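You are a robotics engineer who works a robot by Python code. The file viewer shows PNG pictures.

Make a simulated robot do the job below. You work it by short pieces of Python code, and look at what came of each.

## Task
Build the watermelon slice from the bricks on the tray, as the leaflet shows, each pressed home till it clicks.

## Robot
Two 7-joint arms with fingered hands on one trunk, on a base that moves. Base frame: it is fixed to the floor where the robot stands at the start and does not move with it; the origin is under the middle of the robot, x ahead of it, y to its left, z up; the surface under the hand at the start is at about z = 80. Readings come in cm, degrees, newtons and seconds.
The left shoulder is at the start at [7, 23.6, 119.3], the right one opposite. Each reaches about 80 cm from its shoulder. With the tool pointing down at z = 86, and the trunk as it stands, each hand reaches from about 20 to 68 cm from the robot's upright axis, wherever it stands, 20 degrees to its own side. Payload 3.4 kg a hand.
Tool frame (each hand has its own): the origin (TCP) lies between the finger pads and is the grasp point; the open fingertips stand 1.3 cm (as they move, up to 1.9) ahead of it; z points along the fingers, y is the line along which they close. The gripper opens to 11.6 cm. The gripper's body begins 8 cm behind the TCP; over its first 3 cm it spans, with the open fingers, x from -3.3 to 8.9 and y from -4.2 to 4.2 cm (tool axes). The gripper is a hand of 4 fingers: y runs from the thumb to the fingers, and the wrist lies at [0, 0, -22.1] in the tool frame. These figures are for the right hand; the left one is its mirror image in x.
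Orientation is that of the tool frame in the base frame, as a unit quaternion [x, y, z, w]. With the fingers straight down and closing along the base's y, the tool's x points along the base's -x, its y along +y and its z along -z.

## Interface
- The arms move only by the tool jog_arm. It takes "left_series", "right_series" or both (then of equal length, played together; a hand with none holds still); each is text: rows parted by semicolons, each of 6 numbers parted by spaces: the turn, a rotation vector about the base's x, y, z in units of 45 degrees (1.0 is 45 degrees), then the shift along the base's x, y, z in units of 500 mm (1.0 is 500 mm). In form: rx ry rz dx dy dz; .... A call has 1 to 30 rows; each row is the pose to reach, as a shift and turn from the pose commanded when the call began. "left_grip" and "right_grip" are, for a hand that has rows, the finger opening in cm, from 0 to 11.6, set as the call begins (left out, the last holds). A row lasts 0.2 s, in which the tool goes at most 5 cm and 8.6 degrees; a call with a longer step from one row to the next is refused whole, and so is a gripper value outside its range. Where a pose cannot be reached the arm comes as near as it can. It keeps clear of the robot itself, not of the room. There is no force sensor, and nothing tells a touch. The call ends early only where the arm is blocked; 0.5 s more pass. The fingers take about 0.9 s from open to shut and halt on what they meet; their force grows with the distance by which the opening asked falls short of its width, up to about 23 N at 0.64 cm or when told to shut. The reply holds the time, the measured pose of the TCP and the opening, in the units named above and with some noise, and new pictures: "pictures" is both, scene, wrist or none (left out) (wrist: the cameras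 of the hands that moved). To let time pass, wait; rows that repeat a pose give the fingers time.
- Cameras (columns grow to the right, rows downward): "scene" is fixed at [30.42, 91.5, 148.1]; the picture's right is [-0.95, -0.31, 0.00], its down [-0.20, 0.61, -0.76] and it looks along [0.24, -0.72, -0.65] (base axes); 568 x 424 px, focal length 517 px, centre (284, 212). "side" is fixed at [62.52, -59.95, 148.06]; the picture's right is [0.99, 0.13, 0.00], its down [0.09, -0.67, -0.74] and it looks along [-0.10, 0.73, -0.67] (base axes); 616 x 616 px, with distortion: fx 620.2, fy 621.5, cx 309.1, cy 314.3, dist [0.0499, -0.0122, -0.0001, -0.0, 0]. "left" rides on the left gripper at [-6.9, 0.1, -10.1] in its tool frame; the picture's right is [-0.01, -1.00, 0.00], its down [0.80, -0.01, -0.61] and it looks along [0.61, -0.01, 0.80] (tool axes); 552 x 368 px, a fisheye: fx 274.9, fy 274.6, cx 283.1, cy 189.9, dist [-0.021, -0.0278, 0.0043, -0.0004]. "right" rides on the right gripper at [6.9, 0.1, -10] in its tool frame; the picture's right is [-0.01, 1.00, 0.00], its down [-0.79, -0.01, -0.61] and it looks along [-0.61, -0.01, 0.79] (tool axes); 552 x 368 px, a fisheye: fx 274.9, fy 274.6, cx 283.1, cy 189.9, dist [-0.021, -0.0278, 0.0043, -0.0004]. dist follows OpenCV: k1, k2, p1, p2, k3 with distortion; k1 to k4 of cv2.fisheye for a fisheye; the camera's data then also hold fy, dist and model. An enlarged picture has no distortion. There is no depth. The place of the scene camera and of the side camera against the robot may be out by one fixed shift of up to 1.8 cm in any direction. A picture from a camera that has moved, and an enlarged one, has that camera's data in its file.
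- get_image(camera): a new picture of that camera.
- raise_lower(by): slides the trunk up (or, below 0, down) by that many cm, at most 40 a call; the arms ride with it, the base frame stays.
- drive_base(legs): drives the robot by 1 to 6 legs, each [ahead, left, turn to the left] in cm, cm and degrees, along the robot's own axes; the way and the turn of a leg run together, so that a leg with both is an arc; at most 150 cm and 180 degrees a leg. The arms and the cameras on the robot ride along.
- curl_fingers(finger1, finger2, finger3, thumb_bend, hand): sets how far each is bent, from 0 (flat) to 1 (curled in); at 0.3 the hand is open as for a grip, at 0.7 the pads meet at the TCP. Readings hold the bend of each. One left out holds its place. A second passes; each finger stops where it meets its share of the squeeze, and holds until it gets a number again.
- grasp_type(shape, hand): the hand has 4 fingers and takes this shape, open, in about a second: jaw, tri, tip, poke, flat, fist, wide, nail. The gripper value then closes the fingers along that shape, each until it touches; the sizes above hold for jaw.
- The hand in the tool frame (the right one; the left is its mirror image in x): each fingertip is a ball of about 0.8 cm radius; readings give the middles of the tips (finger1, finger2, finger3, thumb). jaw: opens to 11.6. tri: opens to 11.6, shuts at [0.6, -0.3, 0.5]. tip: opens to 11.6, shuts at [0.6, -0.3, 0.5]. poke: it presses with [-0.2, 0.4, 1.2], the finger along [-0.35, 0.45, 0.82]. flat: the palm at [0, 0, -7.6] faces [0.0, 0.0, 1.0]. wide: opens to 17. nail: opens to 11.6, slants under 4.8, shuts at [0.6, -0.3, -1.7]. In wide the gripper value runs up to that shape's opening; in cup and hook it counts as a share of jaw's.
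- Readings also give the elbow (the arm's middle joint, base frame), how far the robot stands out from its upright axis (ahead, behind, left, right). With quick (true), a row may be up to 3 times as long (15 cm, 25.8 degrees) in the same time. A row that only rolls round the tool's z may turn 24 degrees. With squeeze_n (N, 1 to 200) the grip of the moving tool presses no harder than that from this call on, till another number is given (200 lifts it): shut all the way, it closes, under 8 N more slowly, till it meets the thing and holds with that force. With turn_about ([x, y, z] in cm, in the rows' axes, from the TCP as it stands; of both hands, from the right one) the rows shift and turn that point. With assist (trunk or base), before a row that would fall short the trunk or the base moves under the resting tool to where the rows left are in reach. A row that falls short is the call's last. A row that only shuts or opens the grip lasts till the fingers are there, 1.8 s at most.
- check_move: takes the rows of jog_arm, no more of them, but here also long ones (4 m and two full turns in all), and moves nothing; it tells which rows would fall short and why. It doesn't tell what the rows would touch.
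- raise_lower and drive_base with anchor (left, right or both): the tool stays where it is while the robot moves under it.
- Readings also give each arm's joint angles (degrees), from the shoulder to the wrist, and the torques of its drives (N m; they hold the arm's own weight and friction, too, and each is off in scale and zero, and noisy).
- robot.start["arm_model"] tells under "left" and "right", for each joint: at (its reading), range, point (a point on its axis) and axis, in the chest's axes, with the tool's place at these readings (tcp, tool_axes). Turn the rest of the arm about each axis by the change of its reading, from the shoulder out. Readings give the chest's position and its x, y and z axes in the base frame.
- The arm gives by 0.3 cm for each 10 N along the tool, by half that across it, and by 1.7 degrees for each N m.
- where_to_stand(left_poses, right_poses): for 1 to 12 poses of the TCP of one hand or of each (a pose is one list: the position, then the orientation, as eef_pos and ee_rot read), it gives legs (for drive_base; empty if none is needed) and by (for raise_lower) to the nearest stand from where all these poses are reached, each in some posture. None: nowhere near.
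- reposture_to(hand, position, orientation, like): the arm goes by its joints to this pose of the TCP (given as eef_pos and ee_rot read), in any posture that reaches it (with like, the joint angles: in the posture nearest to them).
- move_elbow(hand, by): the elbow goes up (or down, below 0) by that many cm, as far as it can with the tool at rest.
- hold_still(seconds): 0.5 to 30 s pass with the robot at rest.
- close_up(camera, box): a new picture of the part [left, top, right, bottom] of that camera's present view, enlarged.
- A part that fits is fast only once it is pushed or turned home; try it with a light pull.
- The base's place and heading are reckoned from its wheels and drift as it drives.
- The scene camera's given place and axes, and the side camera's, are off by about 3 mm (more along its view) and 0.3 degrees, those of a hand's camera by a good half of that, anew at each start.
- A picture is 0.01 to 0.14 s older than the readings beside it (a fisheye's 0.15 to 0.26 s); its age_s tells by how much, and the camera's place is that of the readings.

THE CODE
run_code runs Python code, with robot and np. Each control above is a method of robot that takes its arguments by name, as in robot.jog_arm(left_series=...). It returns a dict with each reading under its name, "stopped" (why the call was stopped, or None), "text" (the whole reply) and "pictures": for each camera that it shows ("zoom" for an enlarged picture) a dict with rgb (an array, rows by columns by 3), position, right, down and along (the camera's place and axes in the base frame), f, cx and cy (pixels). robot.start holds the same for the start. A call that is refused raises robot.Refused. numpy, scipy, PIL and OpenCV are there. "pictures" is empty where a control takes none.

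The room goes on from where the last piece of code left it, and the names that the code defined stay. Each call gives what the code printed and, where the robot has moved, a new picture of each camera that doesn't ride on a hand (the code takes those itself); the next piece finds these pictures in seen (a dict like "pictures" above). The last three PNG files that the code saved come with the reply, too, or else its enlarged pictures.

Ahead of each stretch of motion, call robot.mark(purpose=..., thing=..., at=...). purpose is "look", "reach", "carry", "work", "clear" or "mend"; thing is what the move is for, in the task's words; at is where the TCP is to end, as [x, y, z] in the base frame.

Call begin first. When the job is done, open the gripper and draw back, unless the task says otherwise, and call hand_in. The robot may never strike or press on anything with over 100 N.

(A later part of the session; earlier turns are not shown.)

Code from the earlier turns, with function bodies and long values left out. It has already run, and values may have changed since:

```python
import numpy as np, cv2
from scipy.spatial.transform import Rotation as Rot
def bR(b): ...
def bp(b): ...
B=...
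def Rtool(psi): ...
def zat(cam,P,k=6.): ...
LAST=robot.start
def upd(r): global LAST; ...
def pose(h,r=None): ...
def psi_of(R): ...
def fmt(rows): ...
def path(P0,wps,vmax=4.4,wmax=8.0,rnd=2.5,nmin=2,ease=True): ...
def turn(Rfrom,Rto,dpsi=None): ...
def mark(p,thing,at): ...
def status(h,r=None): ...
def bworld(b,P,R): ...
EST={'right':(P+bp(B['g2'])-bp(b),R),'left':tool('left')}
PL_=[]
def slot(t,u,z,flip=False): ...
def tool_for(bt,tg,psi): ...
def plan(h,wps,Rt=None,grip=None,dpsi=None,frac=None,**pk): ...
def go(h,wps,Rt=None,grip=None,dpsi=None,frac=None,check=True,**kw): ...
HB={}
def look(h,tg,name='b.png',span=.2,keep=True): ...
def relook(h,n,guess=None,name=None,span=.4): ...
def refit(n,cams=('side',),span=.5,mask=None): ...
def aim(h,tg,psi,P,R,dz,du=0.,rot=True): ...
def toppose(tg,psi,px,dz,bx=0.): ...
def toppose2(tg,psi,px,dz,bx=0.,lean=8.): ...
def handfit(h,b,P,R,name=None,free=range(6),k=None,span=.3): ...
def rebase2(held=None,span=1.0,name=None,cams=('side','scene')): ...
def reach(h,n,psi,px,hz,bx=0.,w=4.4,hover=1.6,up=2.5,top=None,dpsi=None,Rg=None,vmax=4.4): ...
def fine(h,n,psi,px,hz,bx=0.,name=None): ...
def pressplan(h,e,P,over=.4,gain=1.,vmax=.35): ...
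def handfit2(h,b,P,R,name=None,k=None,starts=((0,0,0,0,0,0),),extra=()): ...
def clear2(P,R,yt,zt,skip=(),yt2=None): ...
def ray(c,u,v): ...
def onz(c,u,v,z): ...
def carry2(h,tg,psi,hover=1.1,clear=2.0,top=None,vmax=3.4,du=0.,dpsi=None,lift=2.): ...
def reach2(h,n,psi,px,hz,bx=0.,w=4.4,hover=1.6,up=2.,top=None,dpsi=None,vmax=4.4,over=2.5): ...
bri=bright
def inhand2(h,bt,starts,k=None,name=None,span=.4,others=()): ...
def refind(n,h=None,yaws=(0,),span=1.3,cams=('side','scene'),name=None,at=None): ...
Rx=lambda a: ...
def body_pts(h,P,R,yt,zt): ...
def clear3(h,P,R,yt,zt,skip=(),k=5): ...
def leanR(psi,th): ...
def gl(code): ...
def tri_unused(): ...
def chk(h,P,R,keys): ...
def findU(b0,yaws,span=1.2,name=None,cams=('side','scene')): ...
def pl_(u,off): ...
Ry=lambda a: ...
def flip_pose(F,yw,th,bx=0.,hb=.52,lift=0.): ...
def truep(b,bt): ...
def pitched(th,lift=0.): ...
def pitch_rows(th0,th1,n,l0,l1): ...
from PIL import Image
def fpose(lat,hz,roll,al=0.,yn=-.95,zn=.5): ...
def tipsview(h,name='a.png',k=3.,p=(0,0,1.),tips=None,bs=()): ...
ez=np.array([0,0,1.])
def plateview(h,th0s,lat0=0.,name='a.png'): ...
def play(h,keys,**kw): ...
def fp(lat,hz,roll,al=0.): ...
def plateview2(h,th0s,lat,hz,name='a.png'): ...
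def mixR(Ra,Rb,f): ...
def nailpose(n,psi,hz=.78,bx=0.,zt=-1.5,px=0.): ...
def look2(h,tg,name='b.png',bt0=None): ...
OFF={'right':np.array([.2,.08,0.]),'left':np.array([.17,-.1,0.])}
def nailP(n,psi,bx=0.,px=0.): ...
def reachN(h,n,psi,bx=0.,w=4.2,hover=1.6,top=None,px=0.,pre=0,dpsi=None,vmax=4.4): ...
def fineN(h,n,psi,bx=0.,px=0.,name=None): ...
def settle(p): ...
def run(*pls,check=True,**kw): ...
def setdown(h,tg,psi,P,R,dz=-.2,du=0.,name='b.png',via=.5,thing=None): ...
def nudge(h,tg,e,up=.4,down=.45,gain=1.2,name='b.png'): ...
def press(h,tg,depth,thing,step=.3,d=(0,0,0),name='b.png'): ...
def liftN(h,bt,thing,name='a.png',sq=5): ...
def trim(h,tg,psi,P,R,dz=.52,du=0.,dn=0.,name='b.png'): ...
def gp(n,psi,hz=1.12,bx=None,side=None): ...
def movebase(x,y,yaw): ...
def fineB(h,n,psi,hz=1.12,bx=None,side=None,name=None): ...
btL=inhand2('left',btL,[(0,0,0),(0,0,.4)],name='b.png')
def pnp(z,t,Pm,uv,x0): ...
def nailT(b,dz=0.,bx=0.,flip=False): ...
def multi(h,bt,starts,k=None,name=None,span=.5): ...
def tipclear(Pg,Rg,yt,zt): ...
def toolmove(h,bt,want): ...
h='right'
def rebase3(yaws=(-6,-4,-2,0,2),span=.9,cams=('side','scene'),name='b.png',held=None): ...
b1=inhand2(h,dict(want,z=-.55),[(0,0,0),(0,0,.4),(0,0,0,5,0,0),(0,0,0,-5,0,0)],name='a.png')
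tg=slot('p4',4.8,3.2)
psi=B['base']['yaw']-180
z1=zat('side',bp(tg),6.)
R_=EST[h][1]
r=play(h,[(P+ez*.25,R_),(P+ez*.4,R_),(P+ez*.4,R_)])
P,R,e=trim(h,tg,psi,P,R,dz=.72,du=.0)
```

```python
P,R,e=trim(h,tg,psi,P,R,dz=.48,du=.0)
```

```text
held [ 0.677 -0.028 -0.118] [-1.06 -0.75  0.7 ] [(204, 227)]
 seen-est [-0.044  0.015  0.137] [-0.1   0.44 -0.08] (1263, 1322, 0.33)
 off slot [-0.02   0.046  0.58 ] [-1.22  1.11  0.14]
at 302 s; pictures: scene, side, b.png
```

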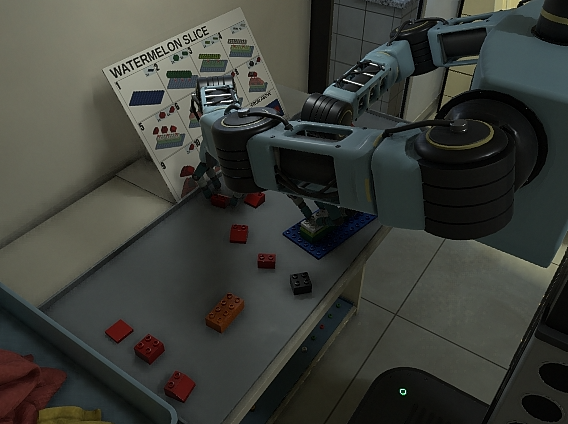

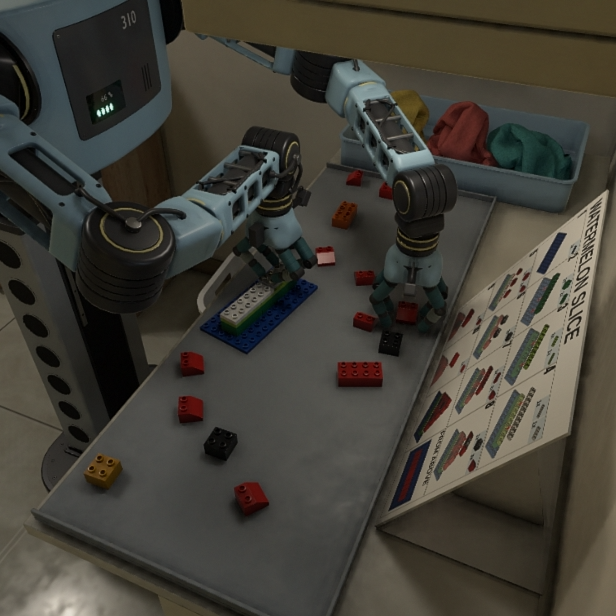

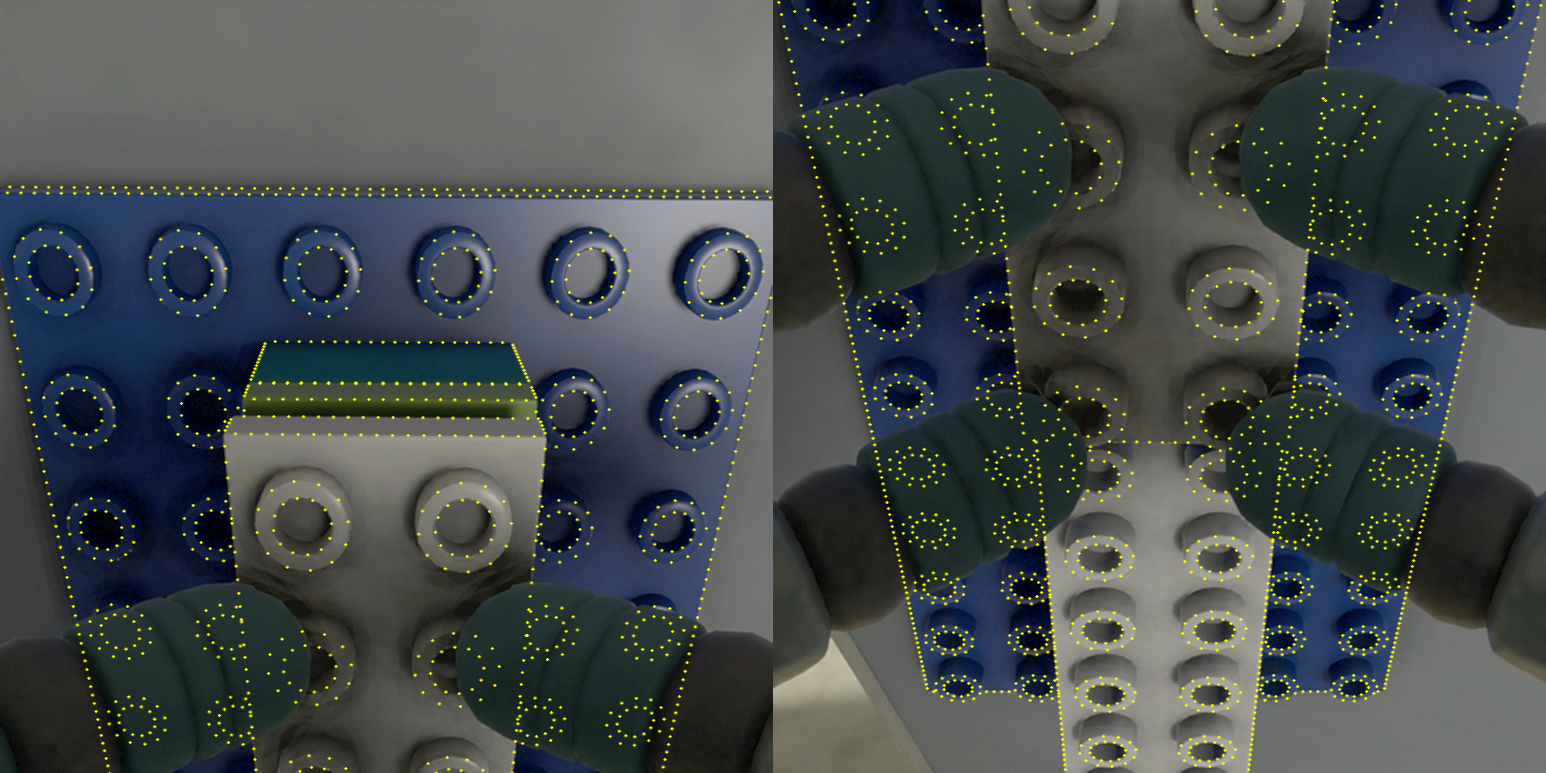

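```python
Pc,Rc=EST[h]; Rb=bR(B['base']); d=Rb@[.13,-.09,0]
play(h,[(Pc+d*.6+ez*.2,Rc),(Pc+d+ez*.15,Rc),(Pc+d-ez*.03,Rc),(Pc+d-ez*.03,Rc)])
P,R,e=look(h,tg)
```

```text
held [ 0.681 -0.029 -0.118] [-1.81 -0.54  0.64] [(213, 230)]
 seen-est [-0.055 -0.067  0.19 ] [-0.1   0.43 -0.09] (1247, 1301, 0.33)
 off slot [ 0.035 -0.072  0.602] [-1.97  0.89  0.19]
at 303 s; pictures: scene, side, b.png
```

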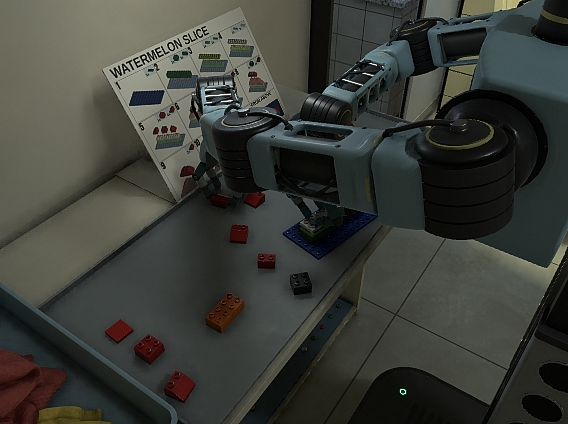

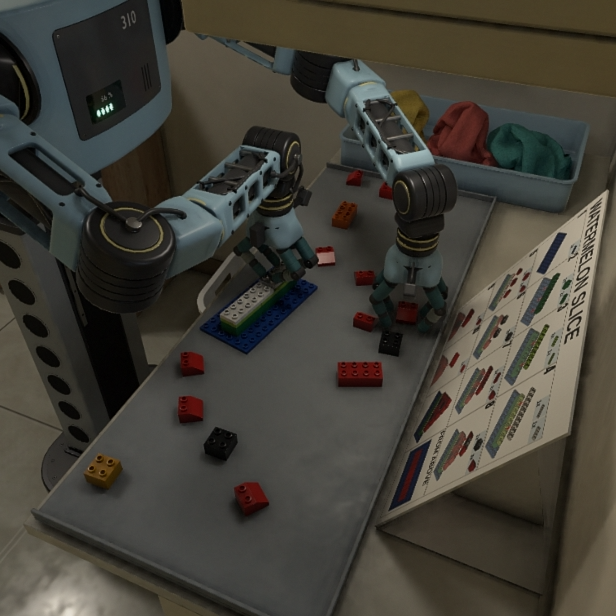

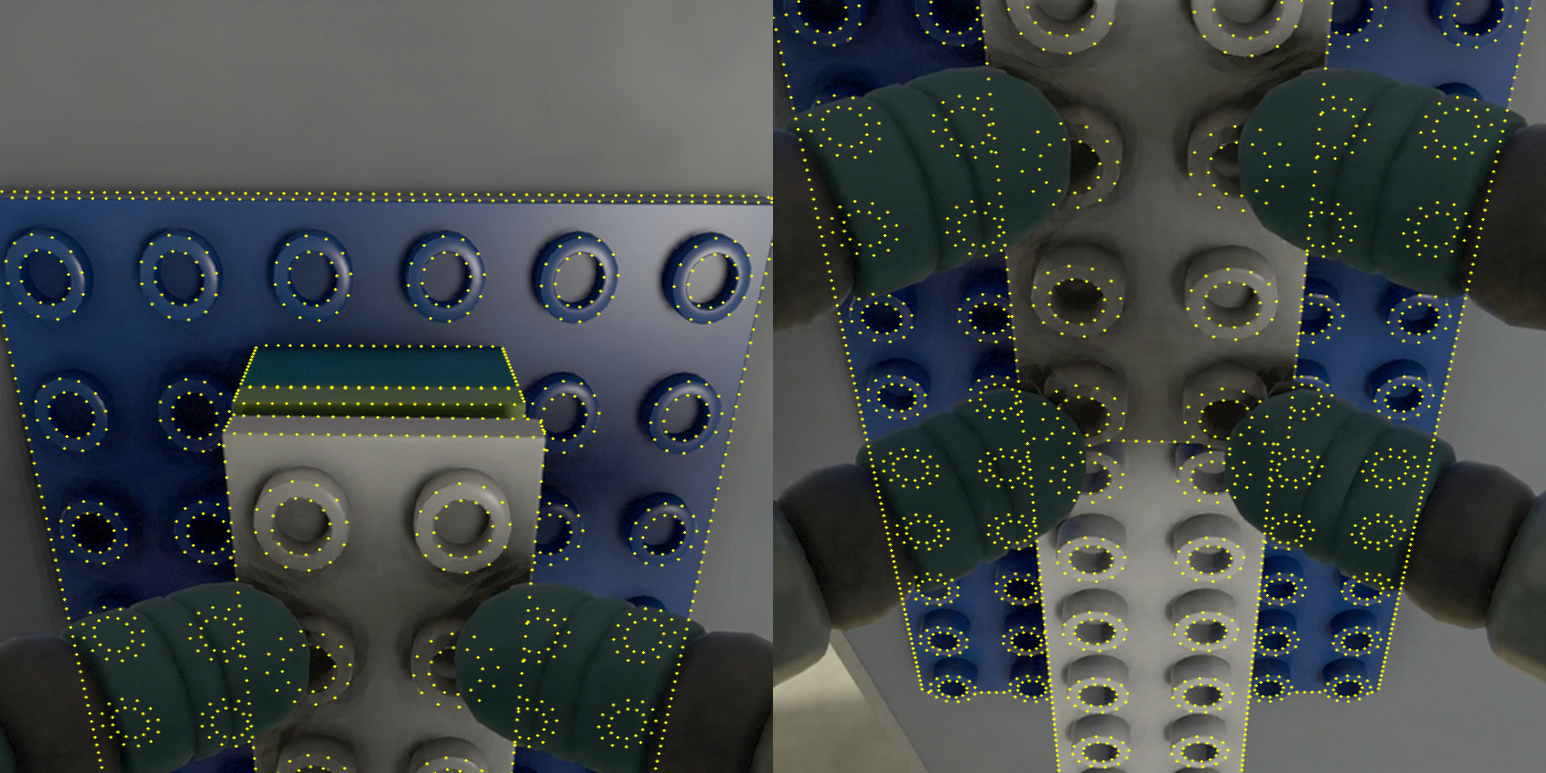

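```python
Pc,Rc=EST[h]; d=Rb@[0,.07,0]; mark('carry','white 2x4 plate',Pc-ez*.45)
play(h,[(Pc+d-ez*.1,Rc),(Pc+d-ez*.28,Rc),(Pc+d-ez*.45,Rc),(Pc+d-ez*.45,Rc)])
P,R,e=look2(h,tg); print(LAST['right_fingertips'])
```

```text
seen-est [-0.033  0.036  0.038] [-0.02  0.36 -0.09] (1265, 1312, 0.35)
 off slot [ 0.023 -0.001  0.359] [-1.22 -0.41  0.21] [(213, 234)] load 0.34 read-seen [ 0.3  -0.06 -0.08]
[[1.97, 1.59, -1.78], [-1.87, 1.51, -1.85], [-1.87, -1.73, -1.82], [1.93, -1.54, -1.72]]
at 304 s; pictures: scene, side, b.png
```

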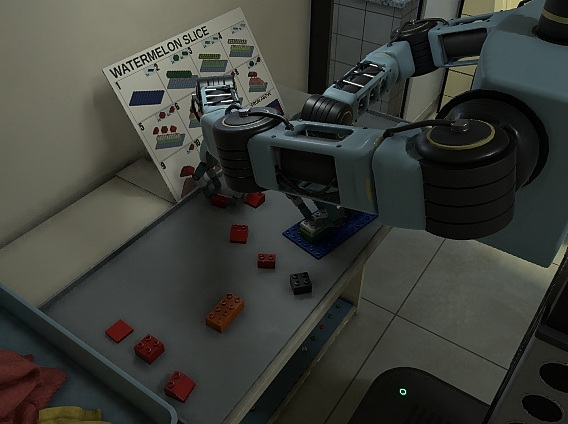

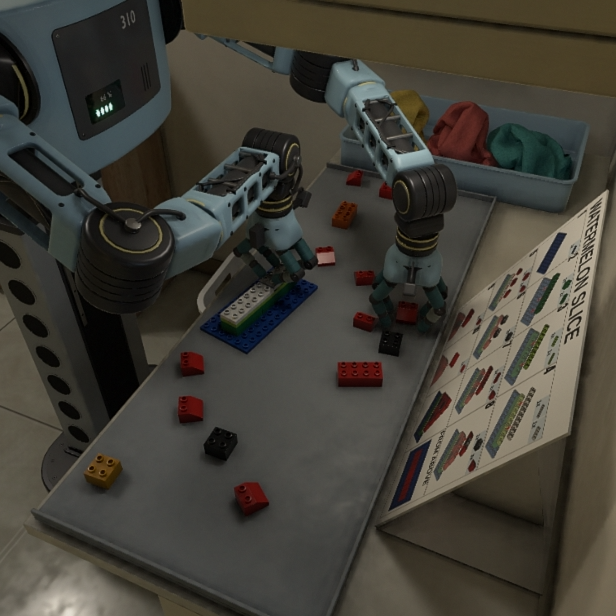

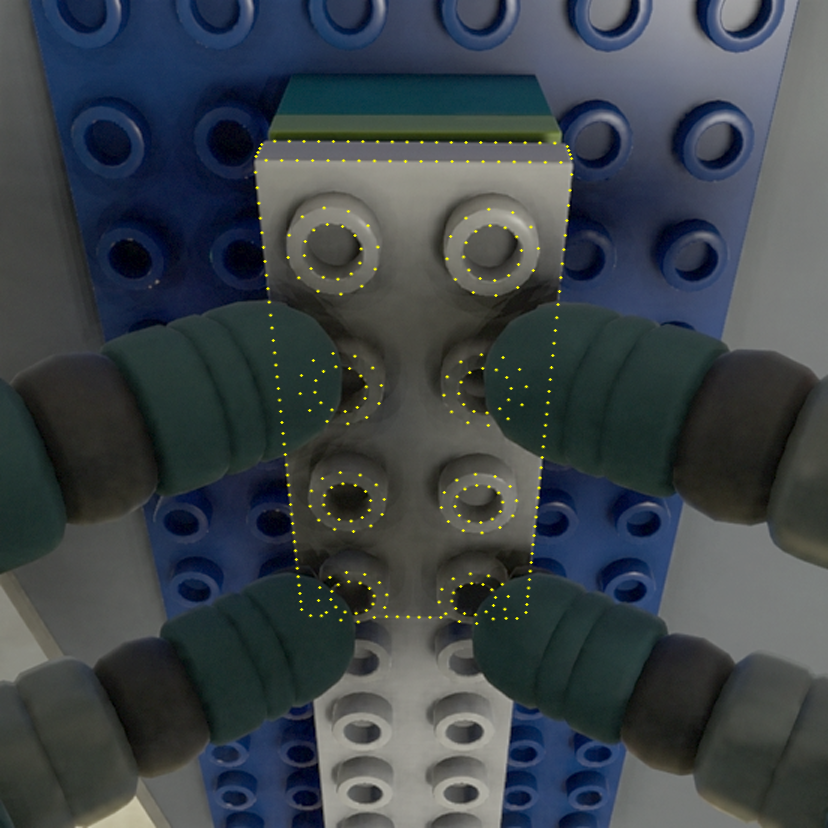

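```python
P,R,e=press(h,tg,1.3,'white 2x4 plate')
```

```text
tq [0.32, 0.14, -3.46, -2.54, -0.27, 0.74, 0.16] [[1.83, 1.54, -1.77], [-1.91, 1.5, -1.94], [-1.91, -1.54, -1.89], [1.94, -1.46, -1.83]]
 seen-est [ 0.016 -0.063  0.075] [0.27 0.1  0.08] (1264, 1309, 0.37)
 off slot [ 0.029 -0.001  0.135] [ 0.06 -2.36  0.09] [(206, 223)] load 1.19 read-seen [ 0.25  0.04 -0.12]
at 305 s; pictures: scene, side, b.png
```

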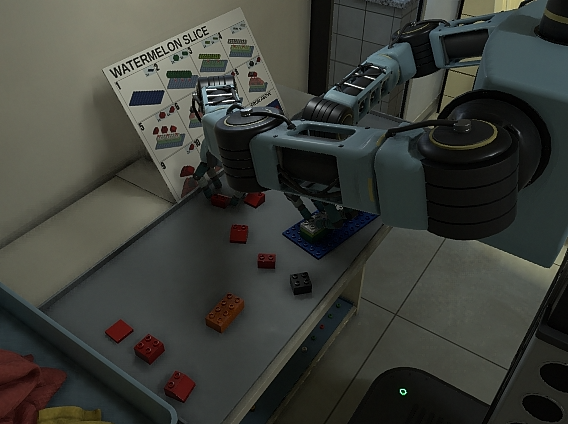

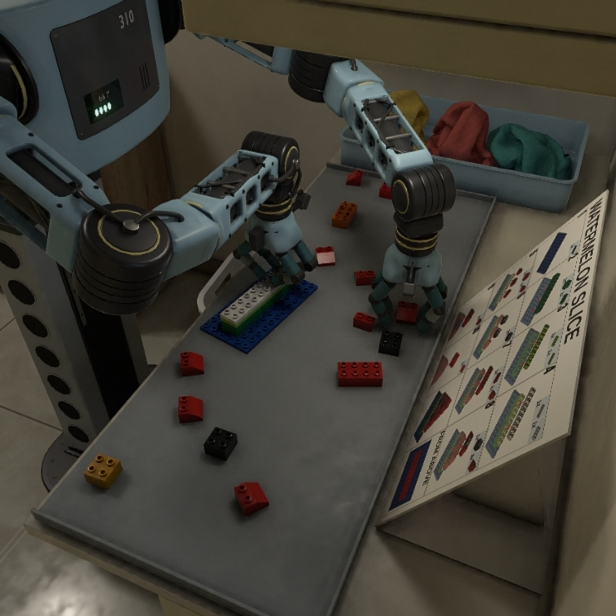

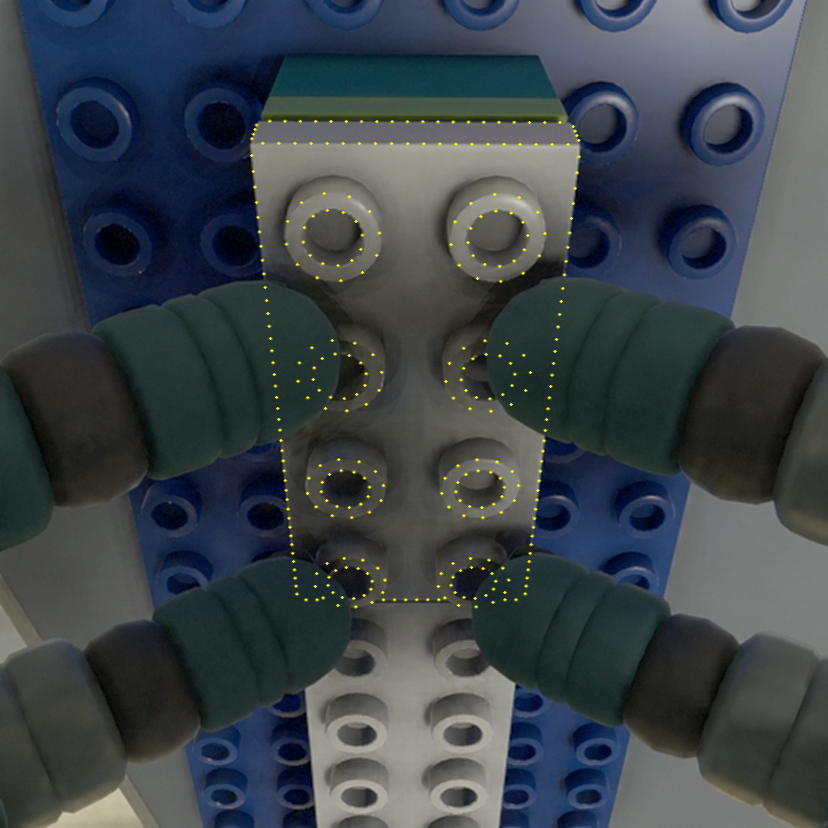

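```python
Pc,Rc=EST[h]; c=Pc+Rc@[0,0,-.9]; keys=[]
for a,dd in((1.5,.07),(3,.14),(4.5,.2)):
    Q=Rot.from_rotvec(np.radians(a)*Rb[:,1]).as_matrix(); keys.append((c+Q@(Pc-c)-ez*dd,Q@Rc))
mark('work','press the white 2x4 plate home',keys[-1][0]); r=play(h,keys); print(r['right_fingertips'],r['right_joint torques'])
P,R,e=look2(h,tg)
```

```text
[[1.93, 1.61, -1.85], [-1.91, 1.5, -1.94], [-1.94, -1.51, -1.91], [1.83, -1.5, -1.92]] [1.17, 0.4, -3.81, -3.6, -0.69, 1.53, 0.2]
 seen-est [ 0.031 -0.048 -0.117] [ 1.22 -0.45 -0.06] (1296, 1394, 0.35)
 off slot [0.027 0.001 0.018] [ 0.1  -0.17  0.08] [(203, 225)] load 1.24 read-seen [0.24 0.03 0.07]
at 306 s; pictures: scene, side, b.png
```

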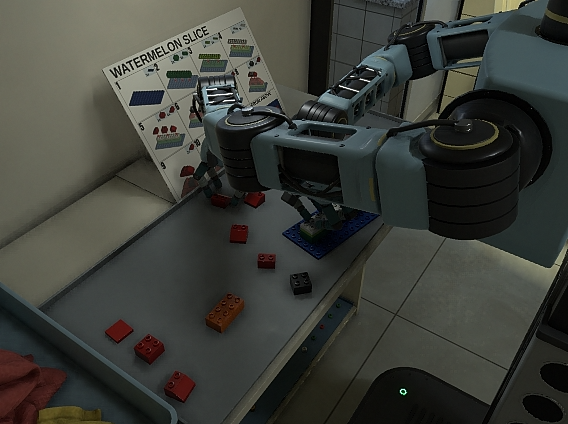

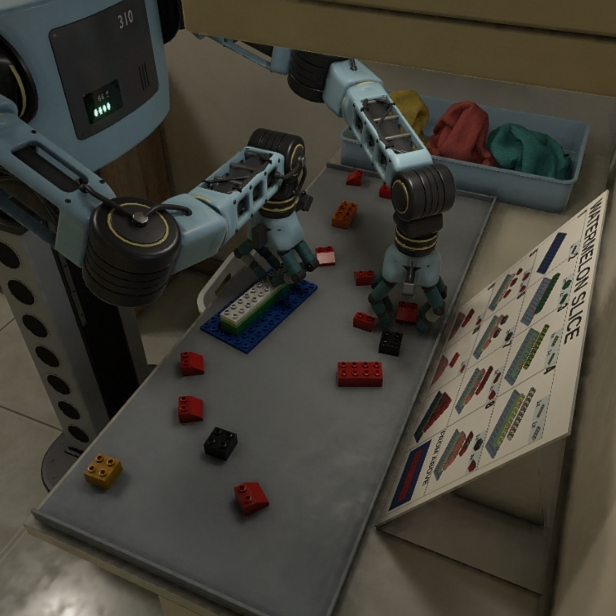

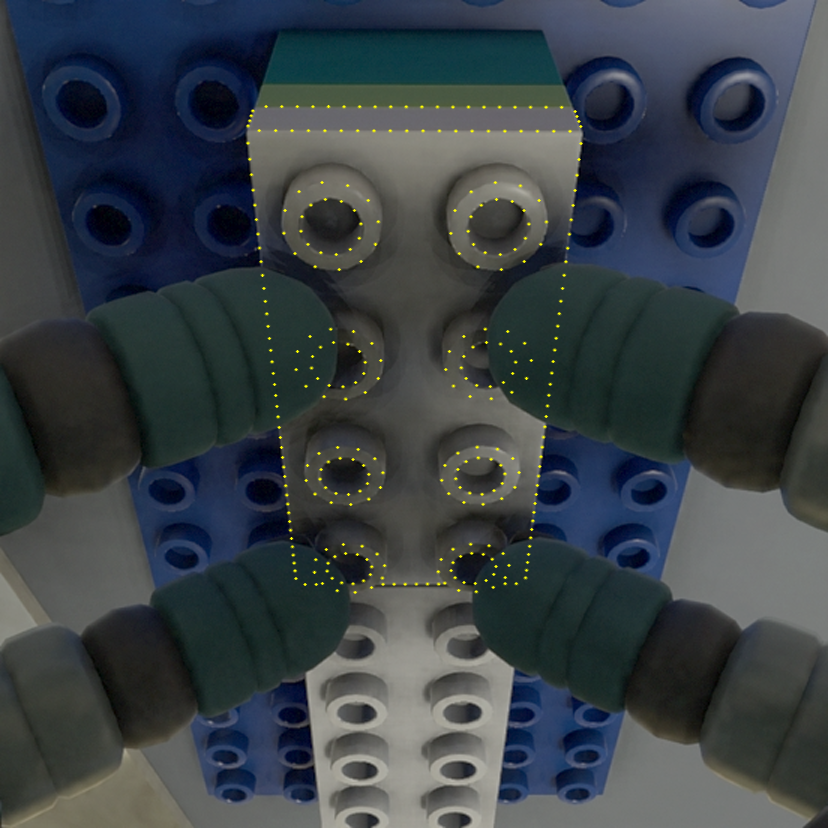

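```python
PL_.append(dict(tg))
Pz,Rzz=tool_for(HB[h],tg,psi); print(Pz,EST[h][0],P)
refind('sA',cams=('side',),span=.5); refind('sB',cams=('side',),span=.5)
Pg,Rg,px=gp('sA',B['sA']['yaw']-180); print(Pg,px,clear3('right',Pg,Rg,3.0,.45,skip=('sA',)),clear3('right',Pg,Rg,.8,.5,skip=('sA',)))
print(robot.start['arm_model']['right'] if False else '', btL)
```

```text
[47.295 18.109 84.033] [47.341 18.14  82.51 ] [47.242 18.094 83.748]
sA moved [0.01 0.   0.  ] -0.1 [(182, 209)]
sB moved [0. 0. 0.] -0.0 [(186, 211)]
[39.312  0.532 82.578] -1.9 [('wall', (1.16, 'f')), ('base', (1.26, 'f')), ('sB', (2.01, 'f')), ('tray', (2.54, 'f')), ('k1', (6.88, 'f'))] [('wall', (1.83, 'f')), ('tray', (2.21, 'f')), ('base', (2.35, 'f')), ('sB', (2.73, 'f')), ('k1', (8.02, 'f'))]
 {'t': 'slope', 'x': np.float64(1.531175020742099), 'y': np.float64(0.020793015011873615), 'z': np.float64(1.7669600865341213), 'R': array([[-1.   ,  0.003,  0.005],
       [ 0.003,  1.   ,  0.   ],
       [-0.005,  0.   , -1.   ]]), 'yaw': np.float64(179.84567370619087), 'q': [(169, 172)]}
at 306 s; pictures: 1226_zoom.png, 1227_zoom.png
```

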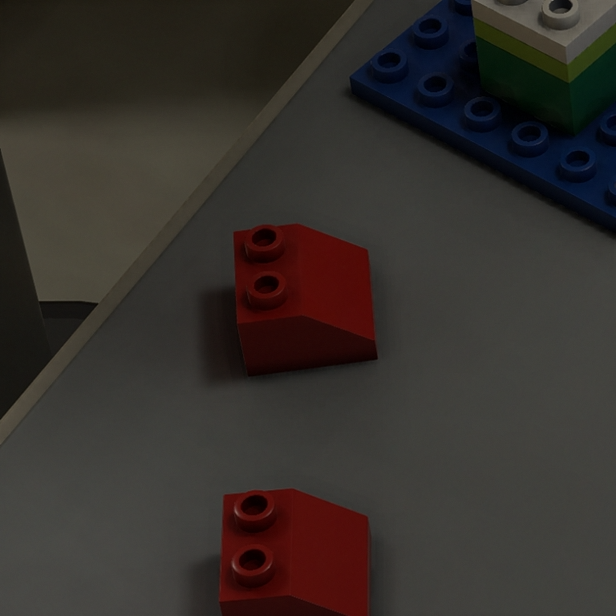

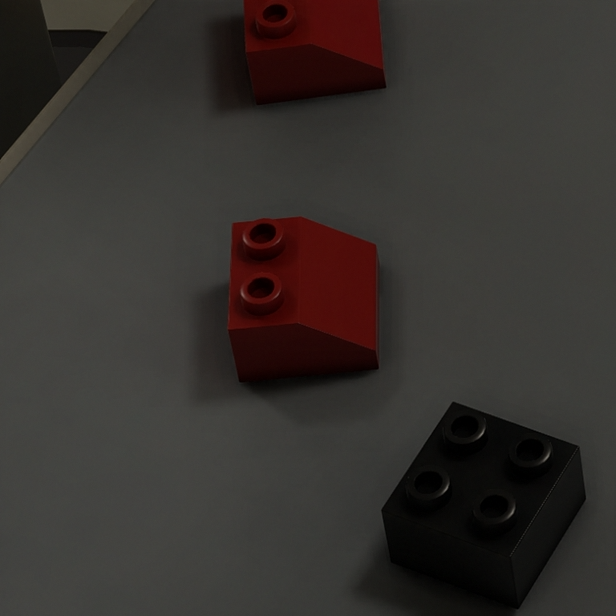

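```python
h='right'; Pc,Rc=EST[h]; Rz0=Rtool(psi_of(Rc)); Pu=Pc.copy(); Pu[2]=Pz[2]-.2; Pu[:2]=(c-Rz0@[0,0,-.9])[:2]
mark('clear','white 2x4 plate',Pu+ez*3)
play(h,[(Pc+(Pu-Pc)*s,mixR(Rc,Rz0,s)) for s in(.45,.85,1)])
Pg,Rg,px=gp('sA',B['sA']['yaw']-180)
p=plan(h,[Pu+ez*3.6,np.r_[Pg[:2],88.3]],Rg,grip=4.4,frac=[0,1],rnd=1.5)
p['pre']=[(np.zeros(3),ez*d) for d in(.15,.45,.7)]; p['P']=Pu; 
rows=path(Pu+ez*.7,[(Pu+ez*3.6,np.zeros(3)),(np.r_[Pg[:2],88.3],turn(Rz0,Rg))],rnd=1.5)
rows=p['pre']+[(a,b+ez*.7) for a,b in rows]
t=robot.check_move(right_series=fmt(rows))['text']; print(t[:300])
mark('reach','red slope',Pg)
r=upd(robot.jog_arm(right_series=fmt(rows),right_grip=4.4,squeeze_n=200)); EST[h]=(np.r_[Pg[:2],88.3],Rg); status(h)
rebase2(span=.6,name='b.png')
```

```text
every row is in reach
right fingertips at the last pose, as now bent (base frame): [[41.7, -0.5, 90.0], [38.1, -1.6, 90.1], [37.2, 1.3, 90.1], [40.8, 2.4, 90.0]]
right t 309.6 P [39.46  0.29 88.39] psi -161.94 tilt [0.08 0.24] w 4.32 q [63.6, 61.3, -82.4, 136.8, 70.1, -88.5, 130.8] 
   tq [5.19, 1.31, 2.32, 2.21, -0.15, 0.19, 0.2] tips [[1.86, 2.69, -1.5], [-1.92, 2.65, -1.5], [-1.84, -2.7, -1.55], [1.91, -2.71, -1.52]]
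 plate moved [-0.005  0.007  0.   ] -0.02 [(1075, 1147), (1116, 1393)]
at 310 s; pictures: scene, side, b.png
```

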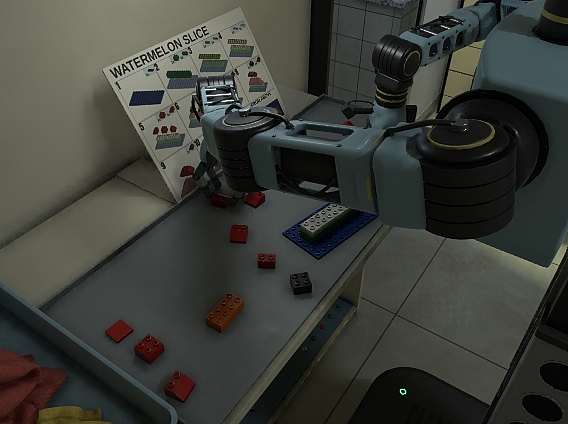

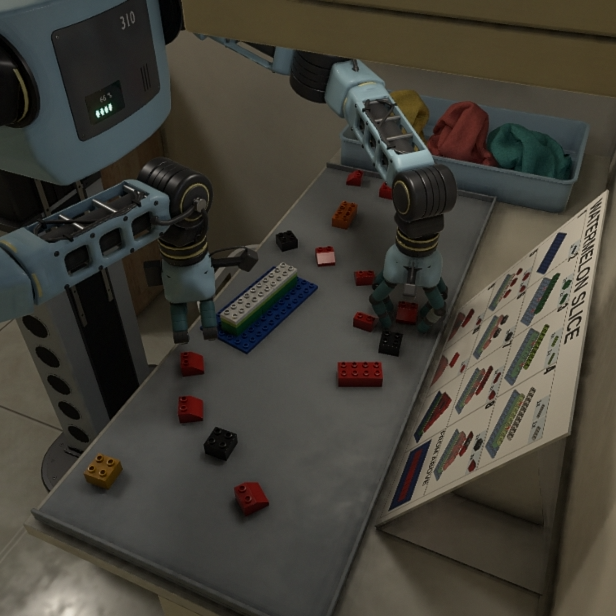

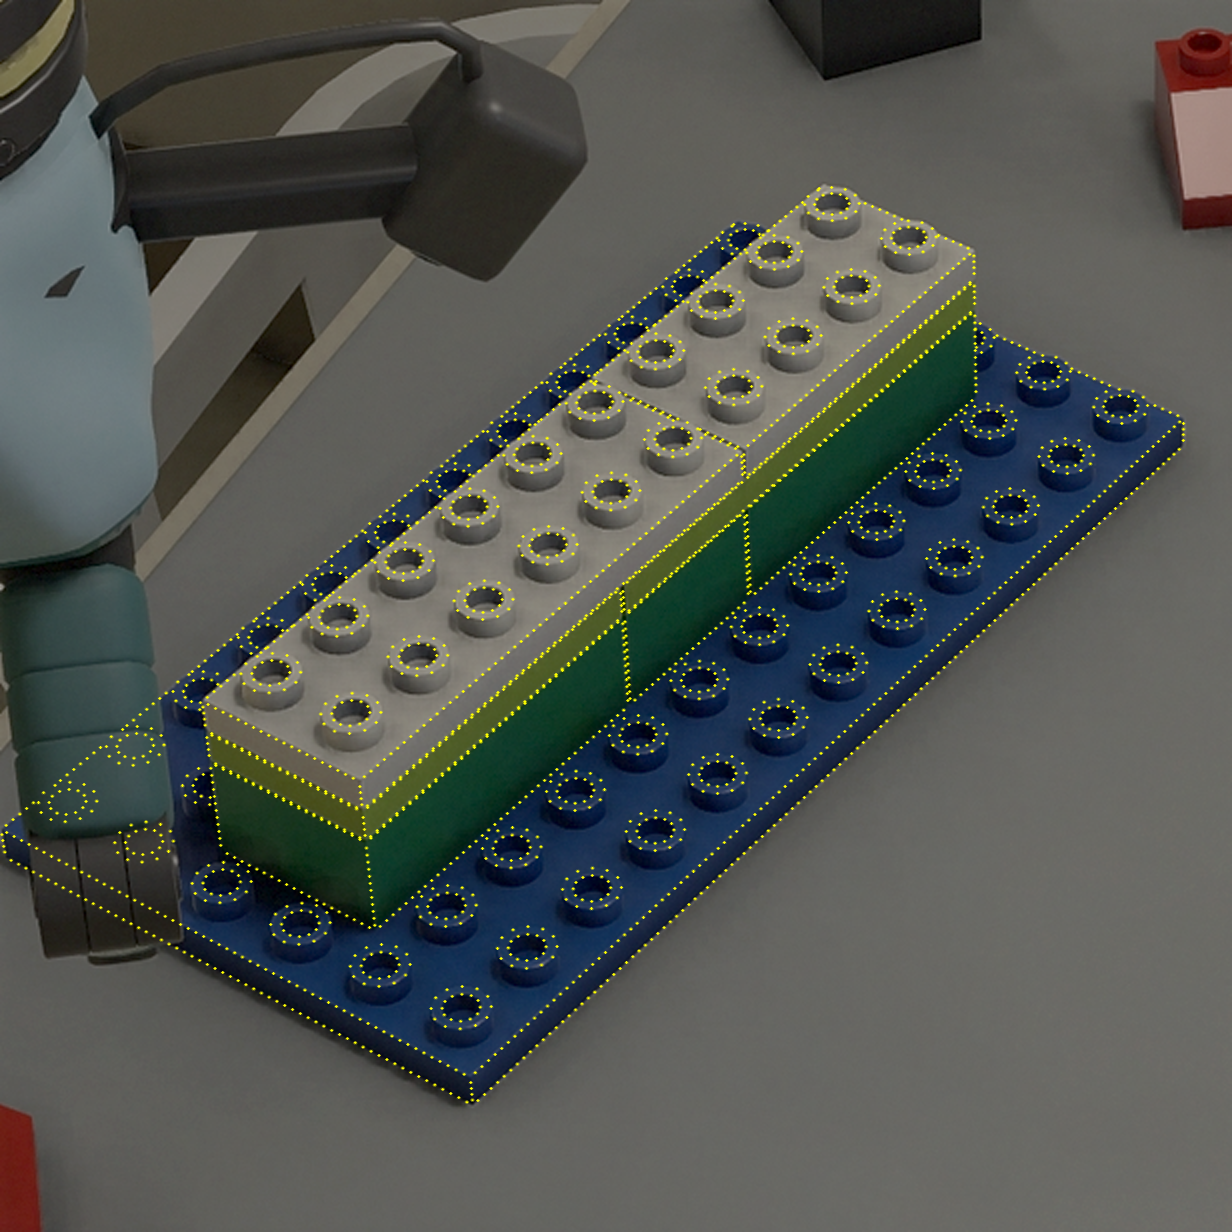

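```python
r=upd(robot.grasp_type(shape='jaw',hand='right'))
btL=inhand2('left',btL,[(0,0,0)],span=.3)
wantL=dict(t='slope',x=1.55,y=0.,z=1.58,R=np.diag([-1.,1,-1]),yaw=0.)
PgL,RgL=toolmove('left',btL,wantL); print(PgL-EST['left'][0],turn(EST['left'][1],RgL))
pl=plan('left',[PgL],RgL); pr=plan('right',[Pg+ez*1.6],Rg,grip=4.4,nmin=5)
run(settle(pl),settle(pr))
btL=inhand2('left',wantL,[(0,0,0)],span=.3,name='b.png')
PgR,RgR=fineB('right','sA',B['sA']['yaw']-180,name='a.png')
```

```text
held [1.61  0.068 1.775] [-0.02 -0.18 -0.14] [(167, 172)]
  tips on brick [[3.54, 2.68, 1.34], [-0.3, 2.83, 1.31], [-0.3, -2.93, 1.37], [3.5, -2.86, 1.38]]
[ 0.076  0.059 -0.19 ] [-0.179 -0.009  0.141]
left 6 rows t=312.3 read-est [ 0.23 -0.21  0.03] [ 0.19  0.17 -0.3 ] w 4.19
right 6 rows t=312.3 read-est [ 0.14 -0.1   0.13] [-0.05  0.34  0.16] w 4.09
 held [1.609 0.059 1.613] [-0.05 -0.2  -0.05] [(170, 172)]
  tips on brick [[3.53, 2.7, 1.18], [-0.31, 2.84, 1.15], [-0.3, -2.92, 1.21], [3.5, -2.84, 1.21]]
 held [-1.395 -0.115  3.314] [-0.21  0.36  0.19] [(166, 176)]
 true-est [-0.09 -0.16  0.08] [0.09 0.41 0.19] read [ 0.14 -0.1   0.13]
at 312 s; pictures: scene, side, b.png, a.png
```

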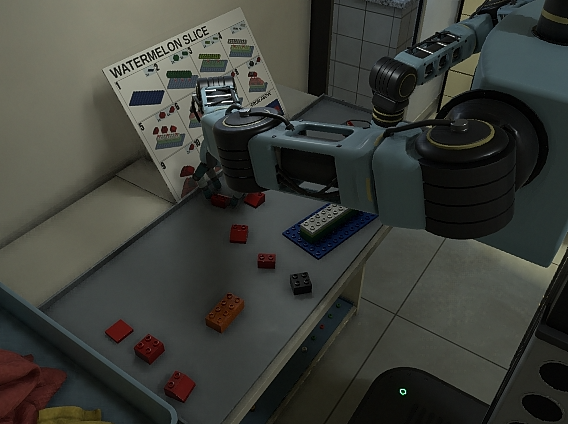

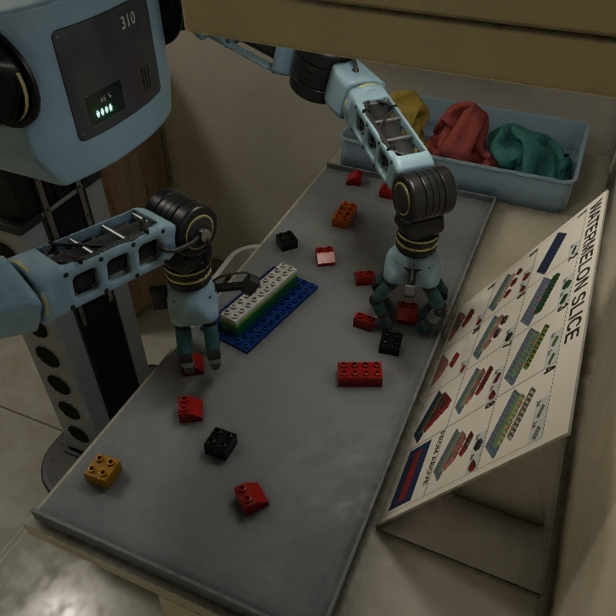

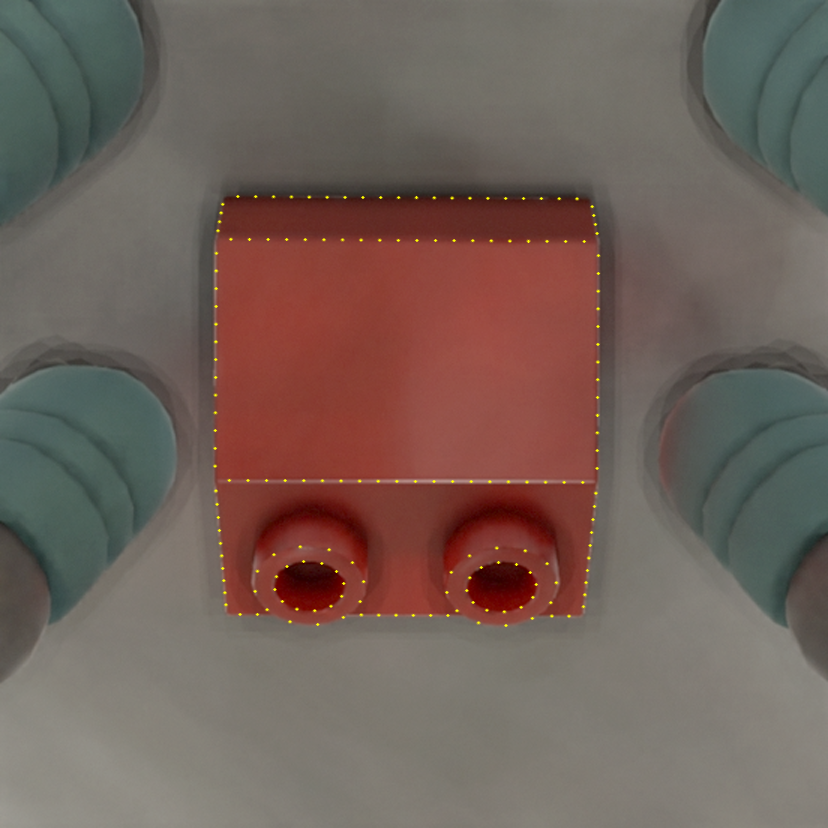

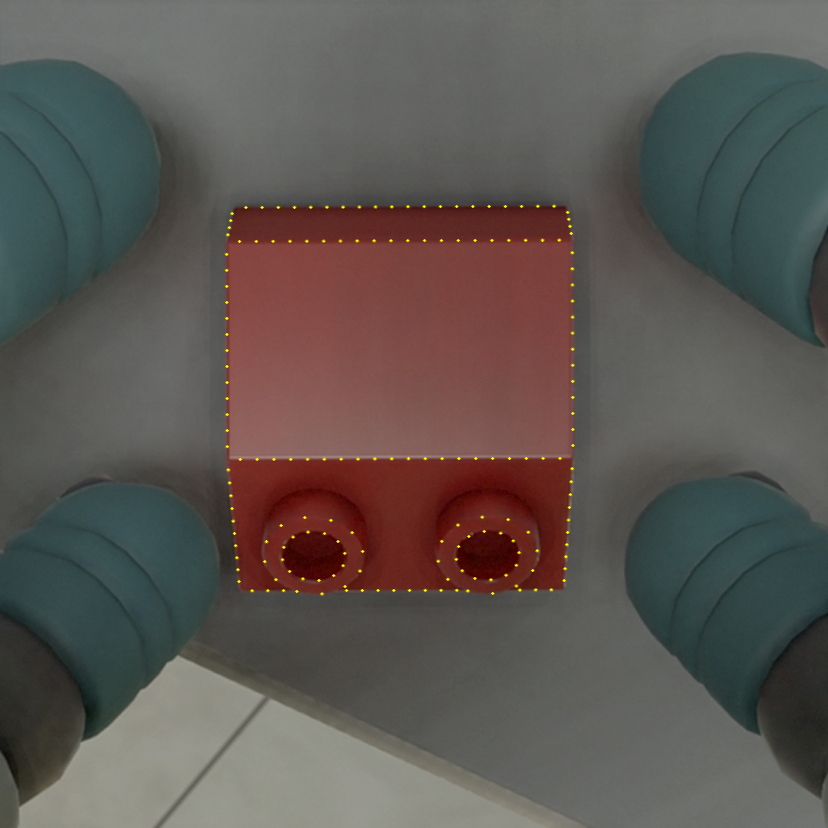

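```python
go('right',[PgR-ez*.03],RgR,nmin=3)
def grip2(hs,sq=12,n=7):
    a={}
    for h_ in hs: a[h_+'_series']=';'.join(['0 0 0 0 0 0']*n); a[h_+'_grip']=0
    r=upd(robot.jog_arm(**a,squeeze_n=sq))
    for h_ in hs: print(h_,r['time_s'],r[h_+'_gripper_width'],r[h_+'_fingertips'])
wantR=dict(t='slope',x=-1.55,y=0.,z=1.6,R=np.diag([1.,-1,-1]),yaw=0.)
grip2(['left','right'])
btR=inhand2('right',wantR,[(0,0,0)],span=.3,name='a.png'); btL=inhand2('left',btL,[(0,0,0)],span=.3,name='b.png')
```

```text
right 3 rows t=313.3 read-est [ 0.18  0.12 -0.02] [ 0.06  0.36 -0.12] w 4.33
left 319.6 0.52 [[-1.81, 0.7, 0.31], [1.94, 1.91, 0.54], [1.93, -1.64, 0.53], [-1.88, -0.43, 0.42]]
right 319.6 0.5 [[1.89, 0.52, 0.32], [-1.9, 1.89, 0.57], [-1.86, -1.65, 0.39], [1.84, -0.27, 0.27]]
 held [-1.498  0.105  1.394] [ 0.33  0.39 -0.23] [(100, 115)]
  tips on brick [[3.39, -0.42, 1.05], [-0.4, -1.78, 0.84], [-0.35, 1.76, 1.0], [3.35, 0.37, 1.1]]
 held [1.581 0.005 1.561] [ 0.56 -0.17 -0.19] [(110, 116)]
  tips on brick [[3.4, 0.67, 1.25], [-0.35, 1.9, 1.04], [-0.35, -1.65, 1.02], [3.46, -0.46, 1.13]]
at 320 s; pictures: scene, side, a.png, b.png
```

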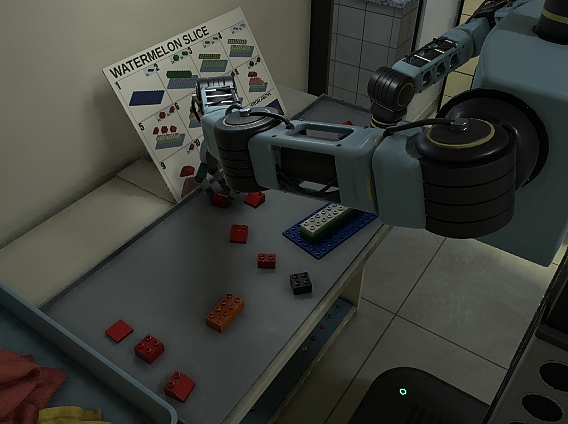

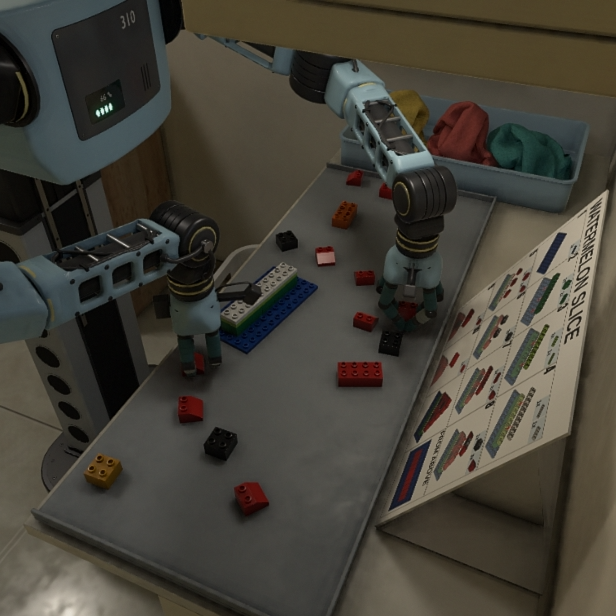

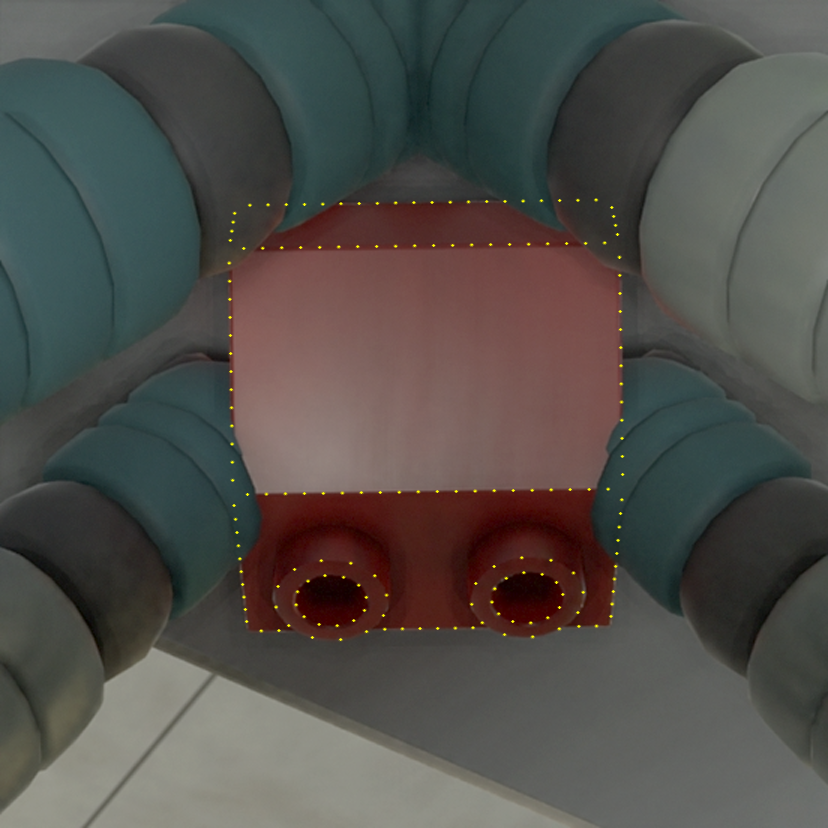

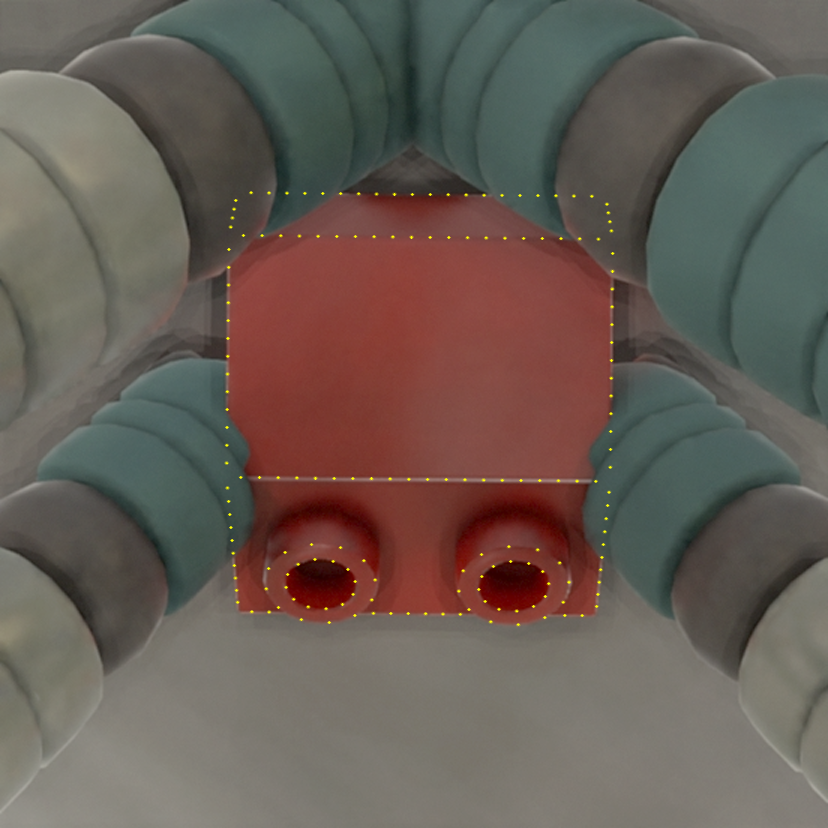

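```python
h='right'; HB[h]=btR; HB['left']=btL; tg=slot('slope',6.4,3.84); psi=B['base']['yaw']-180
p=carry2(h,tg,psi,hover=.8,clear=1.0,vmax=3.8); mark('carry','red slope',p['end'][0])
run(settle(p)); print(LAST['right_fingertips'])
HB[h]=inhand2(h,HB[h],[(0,0,0),(0,0,.3)],name='a.png',span=.3)
P,R,e=look(h,tg); OFF[h]=pose(h)[0]-P
```

```text
right 11 rows t=322.5 read-est [ 0.26  0.01 -0.06] [-0.07  0.17  0.05] w 0.5
[[1.89, 0.52, 0.32], [-1.9, 1.89, 0.57], [-1.86, -1.65, 0.39], [1.84, -0.27, 0.27]]
 held [-1.466  0.113  1.362] [ 0.4   0.34 -0.25] [(109, 116)]
  tips on brick [[3.36, -0.41, 1.03], [-0.44, -1.77, 0.81], [-0.38, 1.77, 0.96], [3.31, 0.38, 1.07]]
 held [-1.461  0.115  1.359] [ 0.38  0.47 -0.23] [(109, 117)]
 seen-est [-0.058  0.031 -0.112] [0.07 0.18 0.03] (1203, 1218, 0.27)
 off slot [0.037 0.059 0.723] [ 0.24 -0.06  0.02]
at 323 s; pictures: scene, side, a.png, b.png
```

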